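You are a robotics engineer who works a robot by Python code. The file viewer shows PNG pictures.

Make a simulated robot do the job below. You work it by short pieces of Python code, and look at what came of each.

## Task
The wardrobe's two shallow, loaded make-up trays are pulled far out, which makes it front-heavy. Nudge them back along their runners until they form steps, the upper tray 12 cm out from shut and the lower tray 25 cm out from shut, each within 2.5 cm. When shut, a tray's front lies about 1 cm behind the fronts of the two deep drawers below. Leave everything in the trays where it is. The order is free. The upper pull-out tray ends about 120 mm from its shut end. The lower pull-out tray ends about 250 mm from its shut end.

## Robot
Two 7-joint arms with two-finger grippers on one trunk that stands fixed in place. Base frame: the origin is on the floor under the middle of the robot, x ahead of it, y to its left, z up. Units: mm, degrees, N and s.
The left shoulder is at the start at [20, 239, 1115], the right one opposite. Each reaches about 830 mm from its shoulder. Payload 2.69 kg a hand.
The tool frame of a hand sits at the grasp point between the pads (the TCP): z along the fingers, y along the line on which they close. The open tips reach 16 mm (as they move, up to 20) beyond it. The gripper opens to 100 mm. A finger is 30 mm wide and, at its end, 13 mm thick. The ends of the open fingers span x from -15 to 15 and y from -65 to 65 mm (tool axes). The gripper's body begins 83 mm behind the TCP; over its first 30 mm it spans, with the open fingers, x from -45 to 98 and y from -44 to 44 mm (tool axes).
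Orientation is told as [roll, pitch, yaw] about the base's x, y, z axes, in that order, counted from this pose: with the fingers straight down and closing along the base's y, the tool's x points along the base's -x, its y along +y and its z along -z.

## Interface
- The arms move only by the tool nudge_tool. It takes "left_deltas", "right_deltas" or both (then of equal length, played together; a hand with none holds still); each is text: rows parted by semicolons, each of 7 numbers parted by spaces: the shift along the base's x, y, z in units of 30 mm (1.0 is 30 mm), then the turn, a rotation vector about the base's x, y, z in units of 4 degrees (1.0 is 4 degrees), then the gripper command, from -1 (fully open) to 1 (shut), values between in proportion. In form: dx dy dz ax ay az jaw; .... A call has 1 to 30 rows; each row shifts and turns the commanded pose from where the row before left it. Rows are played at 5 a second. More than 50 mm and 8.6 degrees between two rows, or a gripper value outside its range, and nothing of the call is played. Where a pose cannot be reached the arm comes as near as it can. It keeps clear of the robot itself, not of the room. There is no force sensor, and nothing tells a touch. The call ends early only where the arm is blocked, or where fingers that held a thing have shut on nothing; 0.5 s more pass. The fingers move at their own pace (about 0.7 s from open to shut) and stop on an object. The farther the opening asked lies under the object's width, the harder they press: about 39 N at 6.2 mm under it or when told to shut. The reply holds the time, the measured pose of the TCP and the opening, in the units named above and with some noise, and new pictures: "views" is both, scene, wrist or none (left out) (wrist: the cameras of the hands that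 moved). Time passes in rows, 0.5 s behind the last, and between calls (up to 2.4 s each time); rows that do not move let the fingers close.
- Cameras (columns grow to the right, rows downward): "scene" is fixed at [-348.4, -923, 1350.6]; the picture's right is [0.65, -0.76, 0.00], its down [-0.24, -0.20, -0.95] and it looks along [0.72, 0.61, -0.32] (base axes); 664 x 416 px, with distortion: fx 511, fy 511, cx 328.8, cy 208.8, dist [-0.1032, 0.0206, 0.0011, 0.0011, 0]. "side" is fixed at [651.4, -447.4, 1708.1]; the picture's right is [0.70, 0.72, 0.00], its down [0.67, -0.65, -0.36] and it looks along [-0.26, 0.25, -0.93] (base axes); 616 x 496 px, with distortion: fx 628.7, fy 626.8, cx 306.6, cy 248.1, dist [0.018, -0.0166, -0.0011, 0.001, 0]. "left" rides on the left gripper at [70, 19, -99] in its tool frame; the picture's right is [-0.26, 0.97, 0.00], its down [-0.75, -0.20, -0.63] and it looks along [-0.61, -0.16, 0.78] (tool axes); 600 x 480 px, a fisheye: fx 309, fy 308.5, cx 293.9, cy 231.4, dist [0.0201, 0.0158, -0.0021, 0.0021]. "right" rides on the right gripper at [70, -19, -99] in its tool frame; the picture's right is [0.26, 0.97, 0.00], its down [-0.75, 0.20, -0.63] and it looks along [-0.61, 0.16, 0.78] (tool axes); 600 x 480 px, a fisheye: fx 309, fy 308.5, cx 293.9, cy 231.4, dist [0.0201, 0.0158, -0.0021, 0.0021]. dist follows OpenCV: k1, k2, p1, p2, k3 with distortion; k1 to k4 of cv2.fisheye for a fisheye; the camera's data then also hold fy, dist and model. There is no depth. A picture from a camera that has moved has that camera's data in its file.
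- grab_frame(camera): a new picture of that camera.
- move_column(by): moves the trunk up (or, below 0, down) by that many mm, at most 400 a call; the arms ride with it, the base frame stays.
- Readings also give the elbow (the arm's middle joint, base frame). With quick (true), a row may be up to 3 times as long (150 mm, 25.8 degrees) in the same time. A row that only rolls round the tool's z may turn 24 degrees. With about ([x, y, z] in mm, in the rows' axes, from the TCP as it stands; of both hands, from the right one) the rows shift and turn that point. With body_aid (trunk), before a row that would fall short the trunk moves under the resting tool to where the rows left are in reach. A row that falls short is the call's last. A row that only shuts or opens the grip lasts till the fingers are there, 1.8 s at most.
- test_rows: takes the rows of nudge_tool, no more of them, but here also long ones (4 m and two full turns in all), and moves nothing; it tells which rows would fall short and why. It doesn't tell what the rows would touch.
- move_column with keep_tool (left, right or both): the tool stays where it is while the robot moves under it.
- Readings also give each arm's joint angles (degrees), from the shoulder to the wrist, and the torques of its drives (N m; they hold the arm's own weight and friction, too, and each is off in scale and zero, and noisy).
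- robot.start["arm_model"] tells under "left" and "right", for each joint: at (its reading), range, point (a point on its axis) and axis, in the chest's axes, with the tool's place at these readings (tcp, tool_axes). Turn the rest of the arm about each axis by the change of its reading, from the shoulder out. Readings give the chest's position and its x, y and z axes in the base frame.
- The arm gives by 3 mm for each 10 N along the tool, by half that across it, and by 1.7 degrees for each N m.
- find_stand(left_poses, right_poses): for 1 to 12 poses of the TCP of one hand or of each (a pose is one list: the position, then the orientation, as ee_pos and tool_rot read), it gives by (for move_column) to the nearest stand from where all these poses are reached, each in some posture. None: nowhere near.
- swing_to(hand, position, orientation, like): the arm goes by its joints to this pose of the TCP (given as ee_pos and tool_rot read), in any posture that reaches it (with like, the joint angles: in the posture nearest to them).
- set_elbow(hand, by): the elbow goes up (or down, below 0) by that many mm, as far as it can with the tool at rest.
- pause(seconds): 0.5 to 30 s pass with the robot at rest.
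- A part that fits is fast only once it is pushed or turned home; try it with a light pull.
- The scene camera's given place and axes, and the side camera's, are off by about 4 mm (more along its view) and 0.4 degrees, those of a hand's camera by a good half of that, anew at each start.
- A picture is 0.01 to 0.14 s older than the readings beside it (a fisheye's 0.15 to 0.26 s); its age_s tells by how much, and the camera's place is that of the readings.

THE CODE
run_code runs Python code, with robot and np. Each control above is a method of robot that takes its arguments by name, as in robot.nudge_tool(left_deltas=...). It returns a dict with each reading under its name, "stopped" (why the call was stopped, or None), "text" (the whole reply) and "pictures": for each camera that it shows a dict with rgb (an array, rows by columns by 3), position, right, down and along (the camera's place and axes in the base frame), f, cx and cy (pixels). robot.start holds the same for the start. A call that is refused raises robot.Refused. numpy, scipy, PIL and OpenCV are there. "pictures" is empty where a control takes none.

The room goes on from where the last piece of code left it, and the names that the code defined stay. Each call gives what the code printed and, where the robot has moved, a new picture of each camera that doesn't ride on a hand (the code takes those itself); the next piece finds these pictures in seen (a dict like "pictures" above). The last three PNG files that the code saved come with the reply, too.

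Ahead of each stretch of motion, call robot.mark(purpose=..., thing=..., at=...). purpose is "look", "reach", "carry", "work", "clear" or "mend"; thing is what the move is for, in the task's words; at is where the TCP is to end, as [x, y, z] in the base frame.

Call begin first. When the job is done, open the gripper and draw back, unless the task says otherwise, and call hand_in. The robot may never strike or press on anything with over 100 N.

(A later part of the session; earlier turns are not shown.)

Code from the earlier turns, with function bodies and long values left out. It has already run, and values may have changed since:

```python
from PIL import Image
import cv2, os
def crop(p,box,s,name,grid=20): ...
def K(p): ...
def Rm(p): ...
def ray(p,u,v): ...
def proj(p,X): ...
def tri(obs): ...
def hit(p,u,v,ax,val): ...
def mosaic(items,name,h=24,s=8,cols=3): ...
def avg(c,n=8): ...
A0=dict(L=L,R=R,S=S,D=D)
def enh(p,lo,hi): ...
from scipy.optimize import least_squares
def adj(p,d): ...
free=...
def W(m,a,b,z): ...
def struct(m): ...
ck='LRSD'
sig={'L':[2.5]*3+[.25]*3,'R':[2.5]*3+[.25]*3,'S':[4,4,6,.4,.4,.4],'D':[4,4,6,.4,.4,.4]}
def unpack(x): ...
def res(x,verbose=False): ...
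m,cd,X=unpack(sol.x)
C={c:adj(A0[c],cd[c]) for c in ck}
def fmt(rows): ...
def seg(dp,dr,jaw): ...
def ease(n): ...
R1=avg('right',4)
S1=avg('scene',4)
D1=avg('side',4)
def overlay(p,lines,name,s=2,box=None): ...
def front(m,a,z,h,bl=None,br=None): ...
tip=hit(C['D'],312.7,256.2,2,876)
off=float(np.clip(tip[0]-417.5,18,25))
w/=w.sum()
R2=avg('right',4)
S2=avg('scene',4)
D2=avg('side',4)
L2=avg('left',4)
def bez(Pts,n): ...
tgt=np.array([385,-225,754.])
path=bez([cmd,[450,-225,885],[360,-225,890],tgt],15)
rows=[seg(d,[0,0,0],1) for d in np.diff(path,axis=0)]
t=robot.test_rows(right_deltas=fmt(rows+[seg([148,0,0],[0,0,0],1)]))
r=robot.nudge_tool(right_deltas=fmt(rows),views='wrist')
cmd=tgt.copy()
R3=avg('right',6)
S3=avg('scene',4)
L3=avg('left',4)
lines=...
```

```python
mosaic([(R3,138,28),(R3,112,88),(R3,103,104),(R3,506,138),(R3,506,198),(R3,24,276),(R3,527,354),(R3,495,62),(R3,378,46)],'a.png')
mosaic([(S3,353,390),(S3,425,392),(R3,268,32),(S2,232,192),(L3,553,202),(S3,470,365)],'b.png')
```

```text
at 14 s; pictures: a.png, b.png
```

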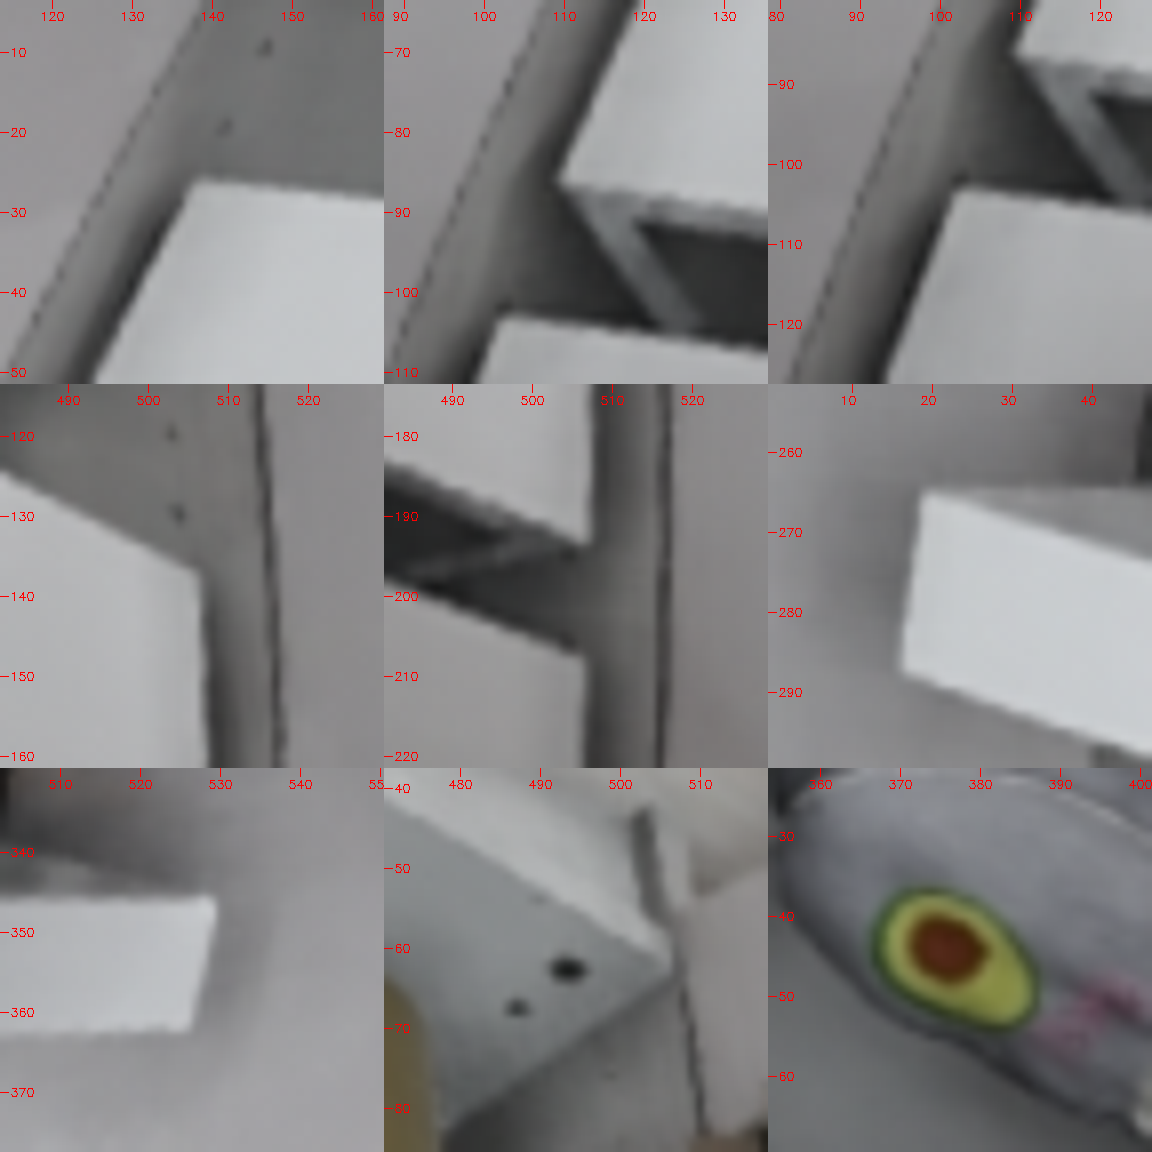

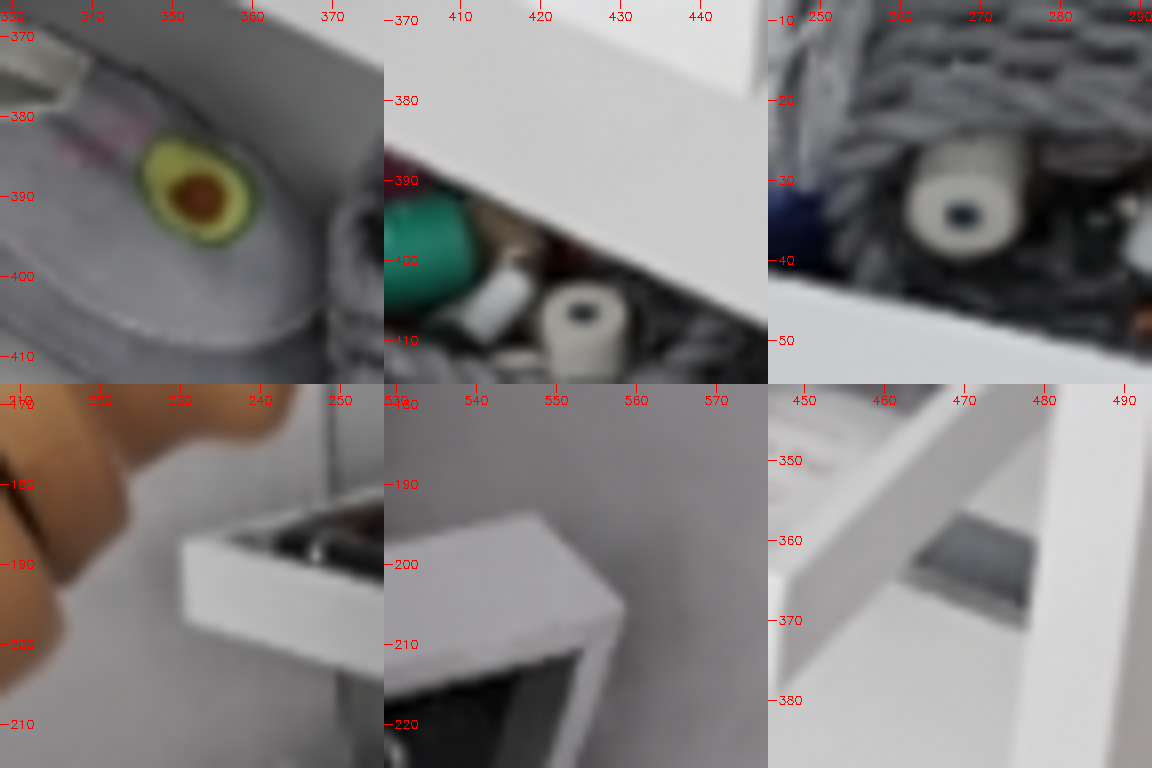

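```python
V=dict(A0); V.update(R1=R1,R3=R3,L3=L3)
free2={k:dict(v) for k,v in free.items()}
free2['hole']['R1']=(500,334.5)
free2.update(h1=dict(S=(271,376.5),R1=(496.6,26.8),R3=(493.5,62.7)),h2=dict(S=(276,372.8),R1=(490.8,32.2),R3=(487,67.5)),
 avo=dict(S=(353.1,390),R3=(375.8,44.2)),spool=dict(S=(425.3,406.5),R3=(267.8,34.3)),h3=dict(S=(265,324.6),R3=(503.8,129.7)),
 pal=dict(S=(330,286.5),R=(361.8,214.8),R1=(312.7,117)))
M1=dict(m); M1.update(ad=789,dw=464,zd=349,hd=160,gd=32,au2=677)
def struct2(m):
    s=[(X,dict(o)) for X,o in struct(m)]; g=lambda *x:W(m,*x); e=type('E',(),m); bc=(e.bl+e.br)/2
    s[11][1]['R1']=(503.2,357.3); s[12][1]['R1']=(504.6,350); s[13][1]['R1']=(37.7,287.8); s[14][1]['R1']=(38.6,277.8)
    s+=[(g(e.ad,bc+e.dw,e.zd),dict(S=(263.2,319.8),R3=(506.4,137.2))),(g(e.ad,bc-e.dw,e.zd),dict(R3=(137.7,25.8))),
    (g(e.ad,bc+e.dw,e.zd+e.hd),dict(R3=(507.2,193.7))),(g(e.ad,bc-e.dw,e.zd+e.hd),dict(R3=(109.3,86.2))),
    (g(e.ad,bc+e.dw,e.zd+e.hd+e.gd),dict(R3=(506.7,207.8))),(g(e.ad,bc-e.dw,e.zd+e.hd+e.gd),dict(R3=(102,102.7))),
    (g(e.au2,e.bl,e.zu),dict(R3=(526.3,362),S=(230.2,187.3),L3=(558.6,205.2))),(g(e.au2,e.bl,e.zu-e.h),dict(R3=(529.7,345.6),S=(230.7,197),L3=(547.4,193.5))),
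    (g(e.au2,e.br,e.zu),dict(R3=(16,287.4))),(g(e.au2,e.br,e.zu-e.h),dict(R3=(18.8,264.7)))]
    return s
def fit(M1,structf,free2,V):
    mk=list(M1); hv=[k for k in V if k[0] in 'LR']
    def un(x):
        m=dict(zip(mk,x)); i=len(mk); cd={c:x[i+6*j:i+6*j+6] for j,c in enumerate(ck)}; i+=24
        vd={c:x[i+6*j:i+6*j+6] for j,c in enumerate(hv)}; i+=6*len(hv)
        fs=dict(zip(ck,x[i:i+4])); i+=4
        C={k:adj(V[k],cd[k[0]]+vd.get(k,0)) for k in V}
        for k in C: C[k]['f']=C[k]['f']*(1+fs[k[0]]); C[k]['fy']=C[k]['fy']*(1+fs[k[0]])
        return m,cd,vd,fs,C,x[i:].reshape(-1,3)
    def rs(x):
        m,cd,vd,fs,C,X=un(x); r=[]
        for Xi,o in structf(m)+list(zip(X,free2.values())):
            for c,uv in o.items(): r+=list((proj(C[c],Xi)[0]-uv)/0.4)
        for c in ck: r+=list(cd[c]/sig[c])+[fs[c]/0.003]
        for c in hv: r+=list(vd[c]/[.7,.7,.7,.12,.12,.12])
        return np.array(r)
    x0=np.r_[[M1[k] for k in mk],np.zeros(28+6*len(hv)),np.ravel([tri([(V[c],*uv) for c,uv in o.items()])[0] for o in free2.values()])]
    sol=least_squares(rs,x0,x_scale='jac',max_nfev=15)
    sd=np.sqrt(np.diag(np.linalg.inv(sol.jac.T@sol.jac))); out=un(sol.x)
    print({k:(round(float(out[0][k]),1),round(float(s),1)) for k,s in zip(mk,sd)}); print({c:v.round(2) for c,v in out[1].items()},out[3]); print('rms',np.sqrt(np.mean(sol.fun**2)),abs(sol.fun).max())
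    return out
m2,cd2,vd2,fs2,C2,X2=fit(M1,struct2,free2,V)
print('upper out',m2['ad']+10-m2['au2'],'lower out',m2['ad']+10-m2['al'])
```

```text
{'psi': (0.0, 0.1), 'au': (464.2, 1.6), 'al': (424.4, 1.7), 'bl': (368.7, 2.7), 'br': (-568.6, 2.0), 'zu': (893.8, 1.5), 'zl': (766.2, 1.8), 'h': (34.5, 0.4), 't': (8.8, 0.3), 'ts': (9.0, 0.3), 'ash': (792.3, 2.0), 'sbl': (382.7, 3.1), 'sbr': (-585.5, 2.7), 'zs': (1029.8, 1.5), 'hs': (17.6, 0.5), 'ad': (798.1, 3.4), 'dw': (472.4, 3.0), 'zd': (340.5, 4.0), 'hd': (161.1, 1.5), 'gd': (38.2, 1.0), 'au2': (677.9, 1.7)}
{'L': array([ 1.65, -1.41,  4.63,  0.17, -0.  ,  0.2 ]), 'R': array([ 1.17,  1.42, -5.02,  0.11, -0.23,  0.11]), 'S': array([ 0.45,  0.58, -2.04, -0.18, -0.09, -0.14]), 'D': array([-1.65,  3.41,  0.06,  0.37,  0.03, -0.11])} {'L': np.float64(0.0028137193739742267), 'R': np.float64(-0.0017552867386400816), 'S': np.float64(-0.0006229074622720968), 'D': np.float64(0.0004972611018052026)}
rms 0.4954409424766012 2.0099551860762173
upper out 130.17442377640077 lower out 383.6601560921237
at 14 s; pictures: none, as the robot has not moved
```

```python
tgt=np.array([553-18.5,-225,753.])
w=np.array([4,5,5,5,4,4,5,7,9]+[11]*7+[9,7,5,3,1],float); w/=w.sum()
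rows=[seg((tgt-cmd)*x,[0,0,0],1) for x in w]
robot.mark(purpose='work',thing='lower pull-out tray',at=tgt.tolist())
r=robot.nudge_tool(right_deltas=fmt(rows),views='wrist'); cmd=tgt.copy(); print(r['stopped'],r['text'])
R4=avg('right',6); S4=avg('scene',4); D4=avg('side',4); L4=avg('left',4)
lines=front(m2,m2['au2'],m2['zu'],m2['h'])+front(m2,553,m2['zl'],m2['h'])+front(m2,m2['ad'],m2['zd']+m2['hd'],m2['hd'],-100+m2['dw'],-100-m2['dw'])
overlay(adj(R4,cd2['R']),lines,'a.png'); overlay(adj(L4,cd2['L']),lines[:4],'b.png'); overlay(adj(S4,cd2['S']),lines,'c.png',3,(160,100,560,416))
```

```text
None t: 18.5
left_ee_pos: [430.3, -14.4, 1126.9]
left_tool_rot: [0.2, 0.2, -0.1]
left_grip_width: 99.9
left_joint angles: [155.9, -11.3, 34.0, 79.4, -5.5, -73.9, 36.8]
left_joint torques: [11.65, 8.16, 1.18, -4.72, 0.06, -0.07, -0.01]
left_elbow: [173.2, 158.5, 1393.8]
right_ee_pos: [532.4, -223.8, 753.7]
right_tool_rot: [0.0, -44.8, 0.2]
right_grip_width: 0.3
right_joint angles: [104.6, 25.2, 25.1, 108.3, 12.7, 47.3, -42.8]
right_joint torques: [14.17, -0.2, 3.8, -3.42, -1.12, 0.97, 0.02]
right_elbow: [310.8, -365.8, 1162.1]
right joints allow a turn about the tool's z of: [310.0, -120.0]
trunk travel left (down, up): [-341.0, 349.0]
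chest position: [18.9, 0.3, 1115.2]
chest axes: [[0.9999, 0.0, -0.017], [0.0, 1.0, 0.0001], [0.017, -0.0001, 0.9999]]
right [0. 0. 0.] [0. 0. 0.] [ 415.9 -243.4  774.5] [ 0.9781  0.1666 -0.1246]
scene [0. 0. 0.] [0. 0. 0.] [-348.4 -923.  1350.6] [ 0.7244  0.6131 -0.3152]
side [0. 0. 0.] [0. 0. 0.] [ 651.4 -447.4 1708.1] [-0.2616  0.254  -0.9311]
left [0. 0. 0.] [0. 0. 0.] [ 360.1    5.  1225.6] [ 0.6073 -0.1598 -0.7783]
at 19 s; pictures: scene, side, a.png, b.png, c.png
```

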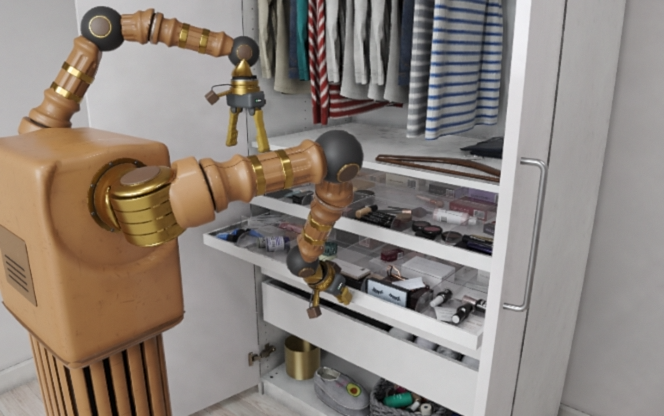

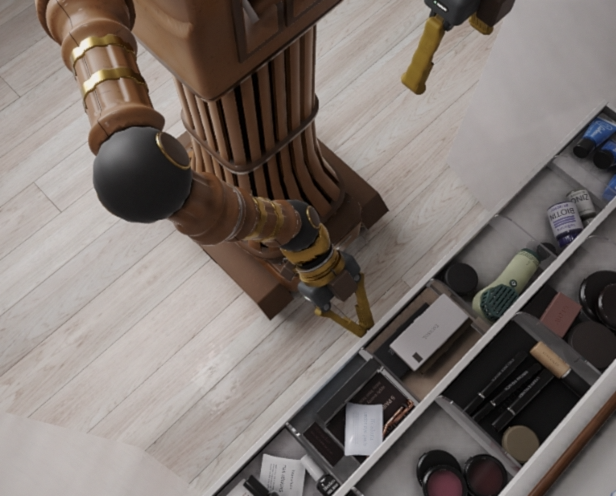

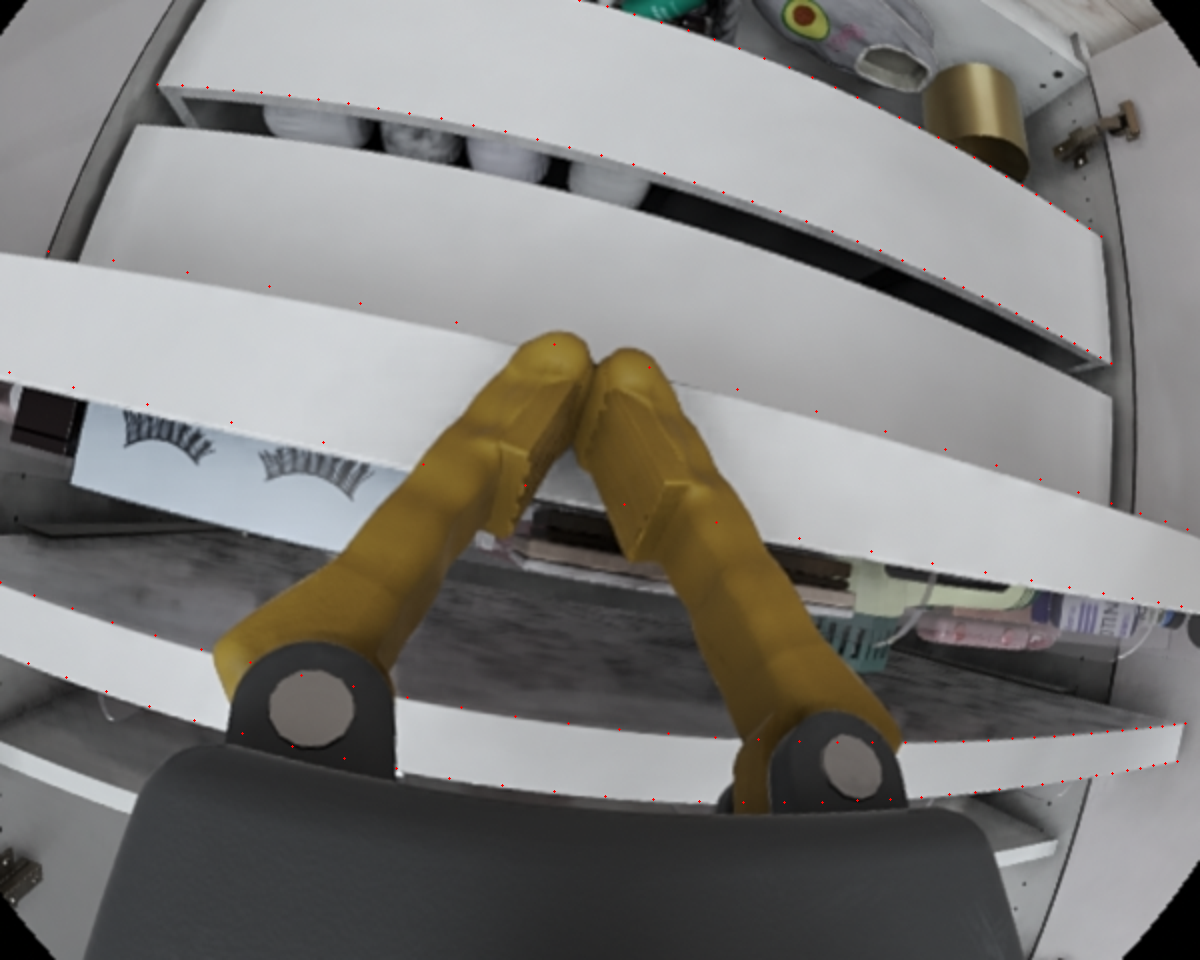

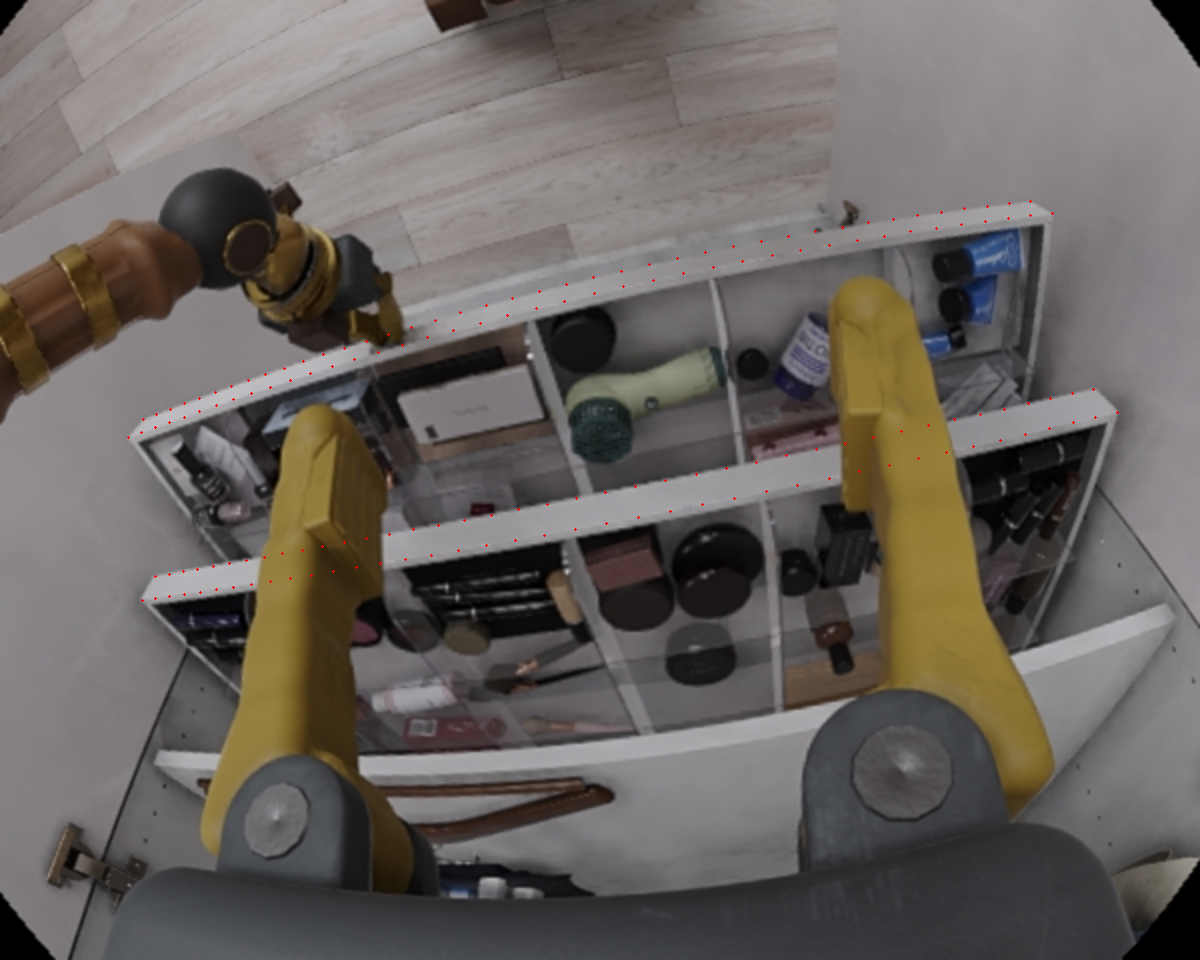

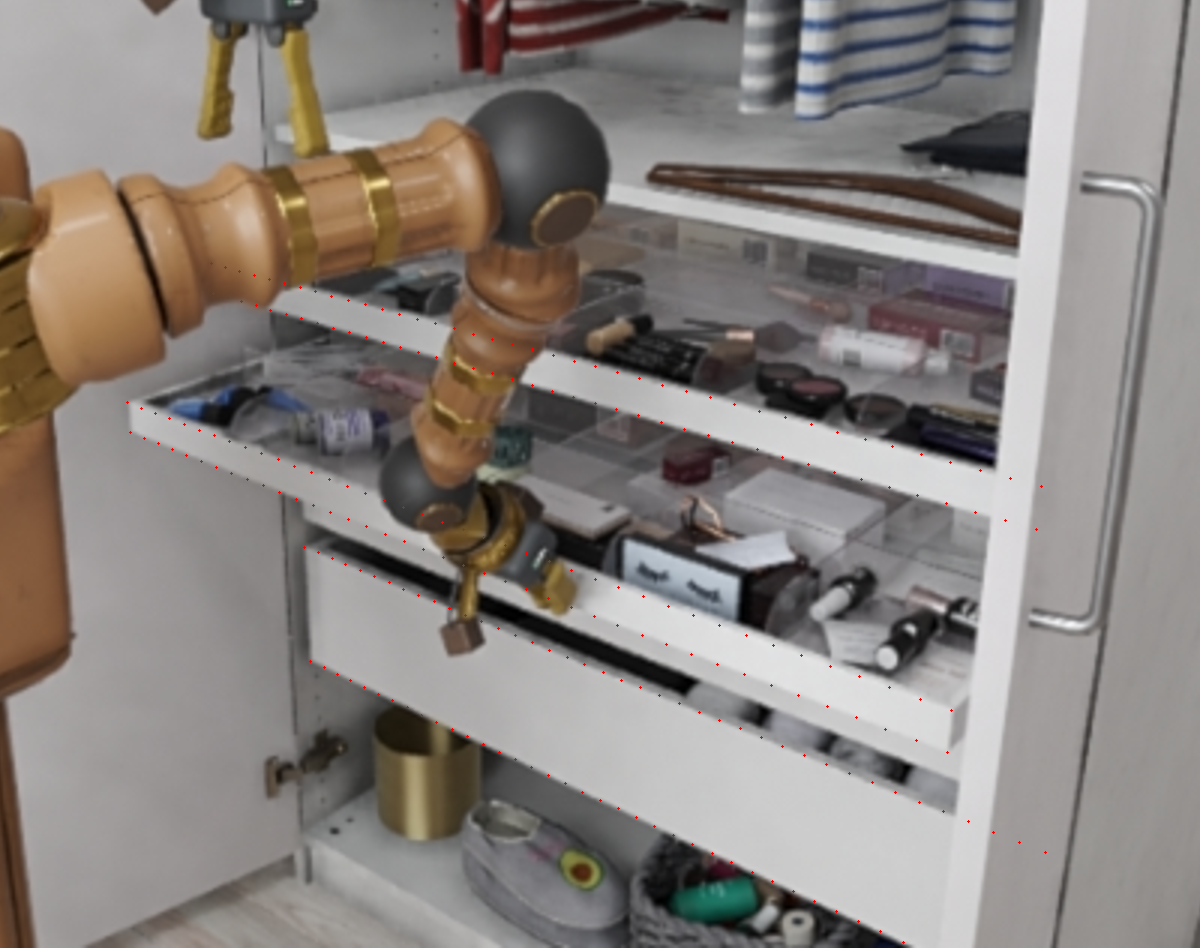

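```python
mosaic([(R4,76,52),(R4,552,190),(R4,548,120),(S4,262,278),(S4,205,238),(S4,474,342),(L4,520,106),(L4,68,216),(L4,76,296)],'a.png')
```

```text
at 19 s; pictures: a.png
```

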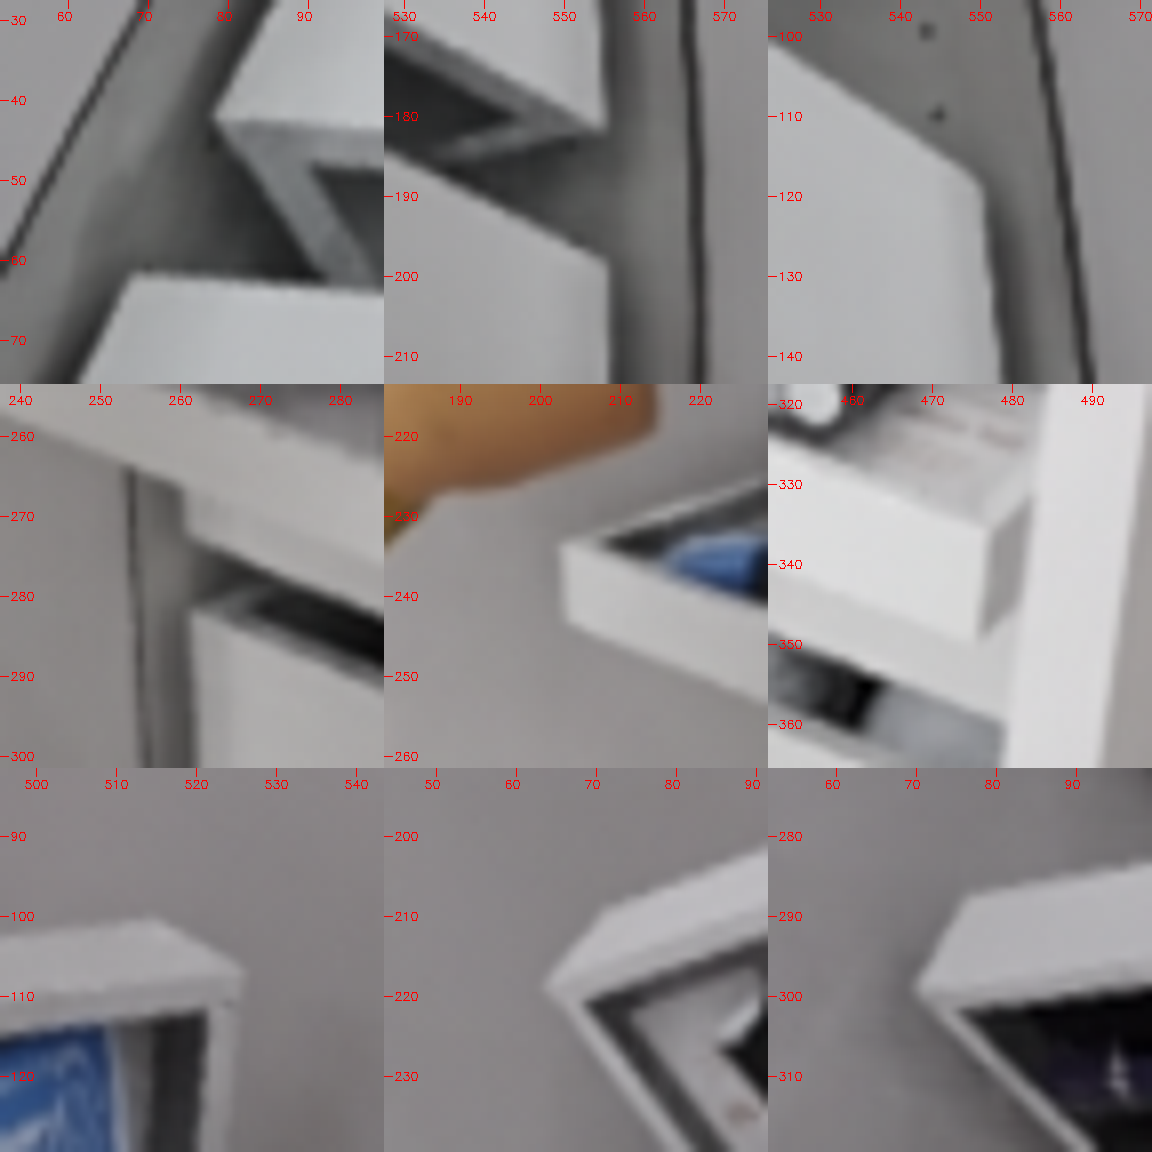

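```python
V.update(R4=R4,L4=L4); free2['h3']['R4']=(544.6,109.8)
M3=dict(m2); M3['al2']=553
def struct3(m):
    s=struct2(m); g=lambda *x:W(m,*x); e=type('E',(),m)
    s[15][1]['R4']=(550,118.6); s[17][1].update(R4=(555.3,182),S=(261.3,282)); s[18][1]['R4']=(78.2,42.2)
    s[19][1].update(R4=(555.6,198.6),S=(260.6,272)); s[20][1]['R4']=(67.8,61.4); s[23][1]['L4']=(70,299.3); s[24][1]['L4']=(76.3,287.5)
    s+=[(g(e.al2,e.bl,e.zl),dict(S=(202.3,233.8),L4=(526,107))),(g(e.al2,e.bl,e.zl-e.h),dict(S=(203.2,243.4),L4=(515.3,100.2))),
        (g(e.al2,e.br,e.zl),dict(S=(477,336),L4=(63.2,218.6))),(g(e.al2,e.br,e.zl-e.h),dict(S=(475.6,350),L4=(71,209.3)))]
    return s
m3,cd3,vd3,fs3,C3,X3=fit(M3,struct3,free2,V)
print('upper out',m3['ad']+10-m3['au2'],'lower out',m3['ad']+10-m3['al2'])
```

```text
{'psi': (0.0, 0.1), 'au': (464.1, 1.5), 'al': (424.3, 1.6), 'bl': (367.9, 2.6), 'br': (-568.2, 1.9), 'zu': (894.0, 1.4), 'zl': (766.8, 1.6), 'h': (34.4, 0.3), 't': (8.8, 0.3), 'ts': (9.0, 0.3), 'ash': (791.8, 1.9), 'sbl': (381.9, 2.9), 'sbr': (-584.9, 2.6), 'zs': (1029.9, 1.4), 'hs': (17.5, 0.5), 'ad': (796.9, 2.6), 'dw': (471.4, 2.4), 'zd': (342.5, 3.2), 'hd': (160.5, 1.1), 'gd': (38.3, 0.6), 'au2': (677.4, 1.5), 'al2': (554.0, 1.6)}
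{'L': array([ 1.35, -1.45,  4.61,  0.18,  0.  ,  0.23]), 'R': array([ 1.15,  1.36, -4.69,  0.14, -0.22,  0.11]), 'S': array([ 0.12,  0.54, -0.75, -0.18, -0.11, -0.13]), 'D': array([-1.69,  3.44,  0.81,  0.36,  0.04, -0.13])} {'L': np.float64(0.0028951264202880093), 'R': np.float64(-0.001867022760226588), 'S': np.float64(-0.0005151798161339032), 'D': np.float64(0.0005513606965838246)}
rms 0.495767092724088 1.8770560156499296
upper out 129.58145046947152 lower out 252.95104560848802
at 19 s; pictures: none, as the robot has not moved
```

```python
tgt=np.array([410,-225,795.])
rows=[seg((tgt-cmd)*w,[0,0,0],j) for w,j in zip(ease(8),[1,1,0.6,0.1,-0.4,-0.8,-1,-1])]
t=robot.test_rows(right_deltas=fmt(rows)); print(t['text']); assert t['text'].startswith('every row')
robot.mark(purpose='clear',thing='lower pull-out tray',at=tgt.tolist())
r=robot.nudge_tool(right_deltas=fmt(rows),views='wrist'); cmd=tgt.copy(); print(r['stopped'],r['text'])
L5=avg('left',3); S5=avg('scene',3)
lines=front(m3,m3['au2'],m3['zu'],m3['h'])+front(m3,m3['al2'],m3['zl'],m3['h'])
overlay(adj(L5,cd3['L']),lines,'a.png'); overlay(adj(S5,cd3['S']),lines,'b.png',3,(160,100,560,416))
```

```text
every row is in reach
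None t: 21.0
left_ee_pos: [430.6, -14.4, 1126.7]
left_tool_rot: [0.2, 0.2, -0.1]
left_grip_width: 99.9
left_joint angles: [155.9, -11.3, 34.0, 79.2, -5.4, -74.1, 36.8]
left_joint torques: [11.92, 8.1, 1.24, -4.53, 0.07, -0.07, -0.01]
left_elbow: [167.7, 158.8, 1390.5]
right_ee_pos: [408.5, -224.4, 796.5]
right_tool_rot: [-0.1, -45.1, 0.5]
right_grip_width: 99.3
right_joint angles: [110.3, 31.5, 21.4, 137.0, 7.1, 69.0, -39.8]
right_joint torques: [10.36, -0.71, 2.66, 1.43, -0.75, 0.73, 0.09]
right_elbow: [291.8, -395.2, 1182.0]
right joints allow a turn about the tool's z of: [300.0, -120.0]
trunk travel left (down, up): [-341.0, 349.0]
chest position: [19.7, -0.5, 1114.2]
chest axes: [[0.9999, 0.0, -0.0173], [0.0, 1.0, 0.0001], [0.0173, -0.0001, 0.9999]]
left [0. 0. 0.] [0. 0. 0.] [ 360.4    5.  1225.5] [ 0.607  -0.1598 -0.7785]
scene [0. 0. 0.] [0. 0. 0.] [-348.4 -923.  1350.6] [ 0.7244  0.6131 -0.3152]
at 21 s; pictures: scene, side, a.png, b.png
```

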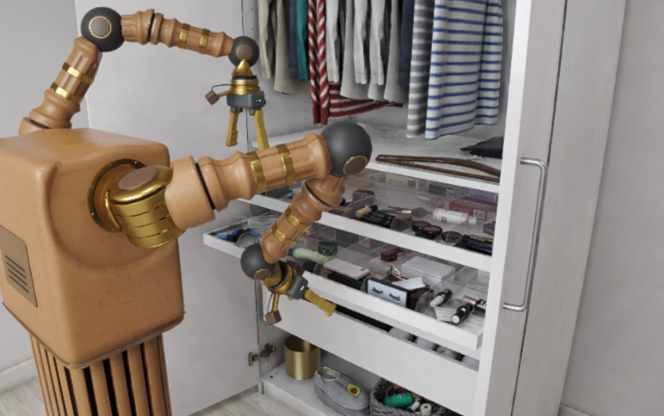

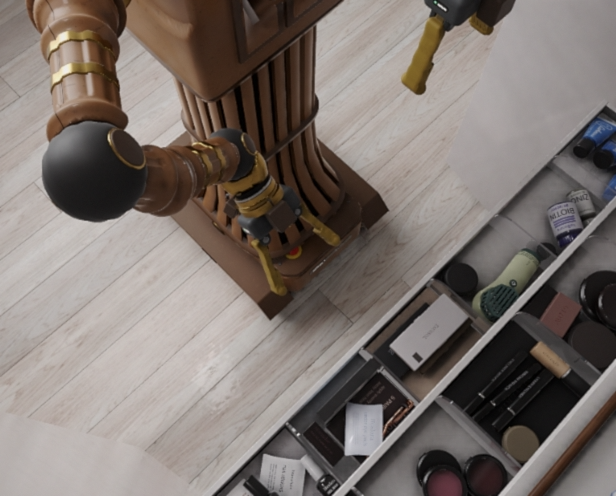

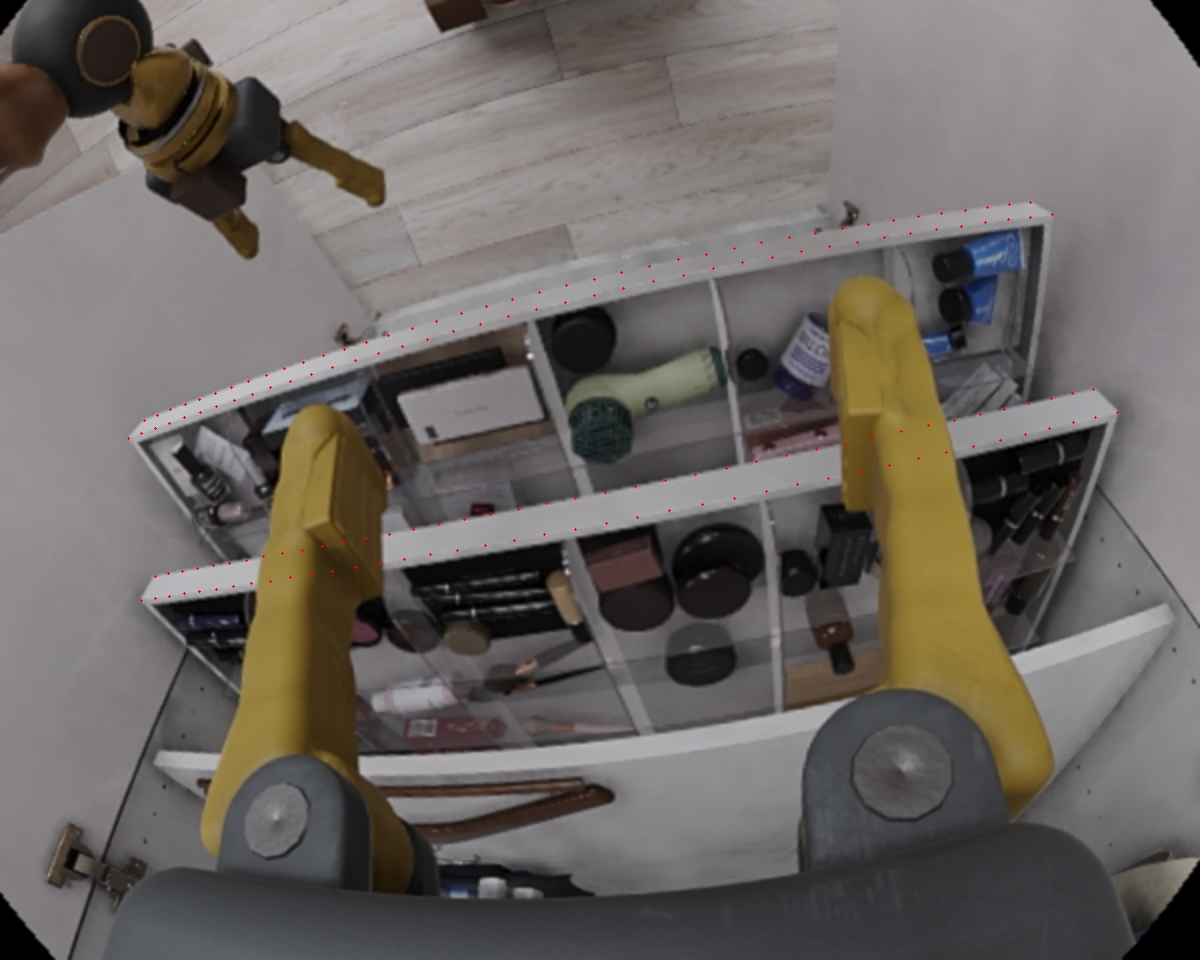

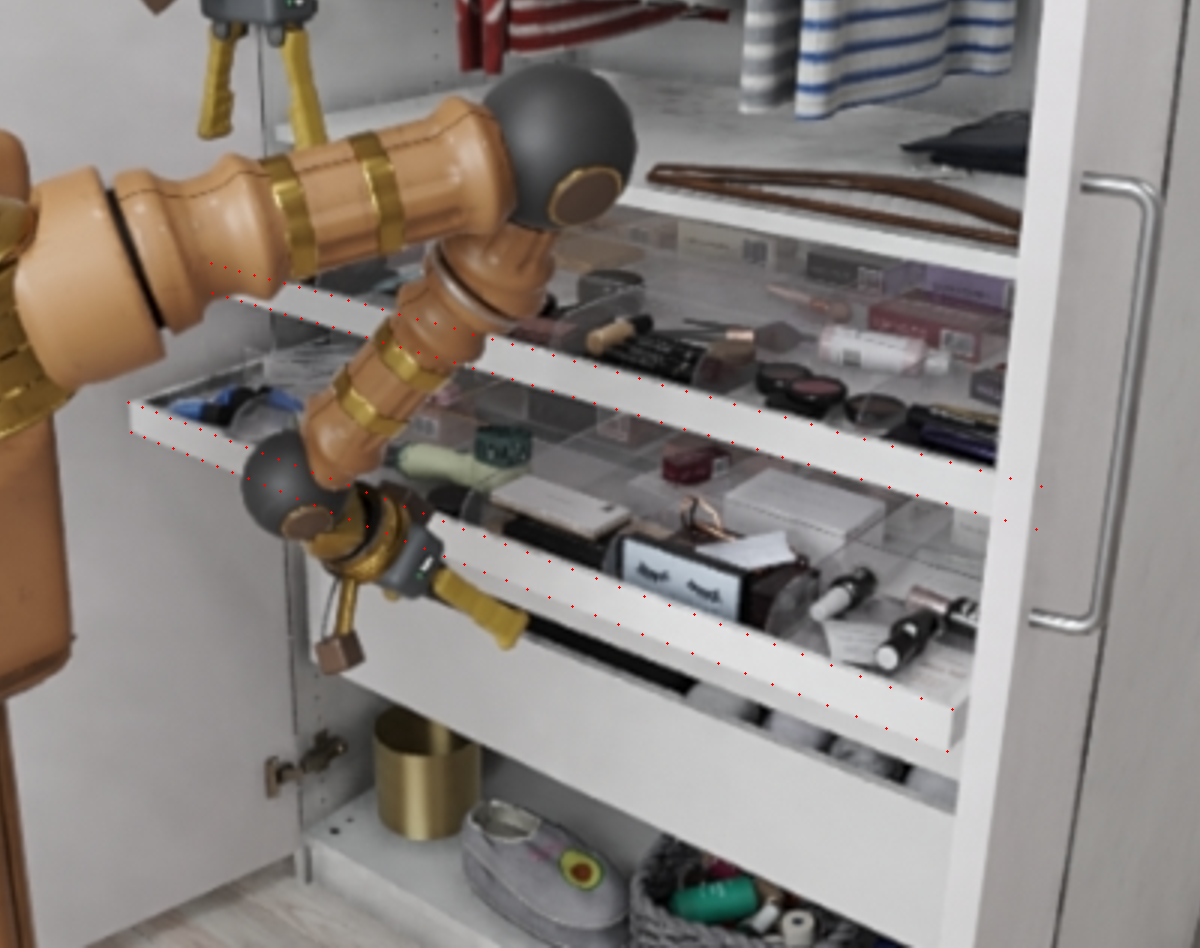

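Request:
hand_in()

```text
Handed in.
```

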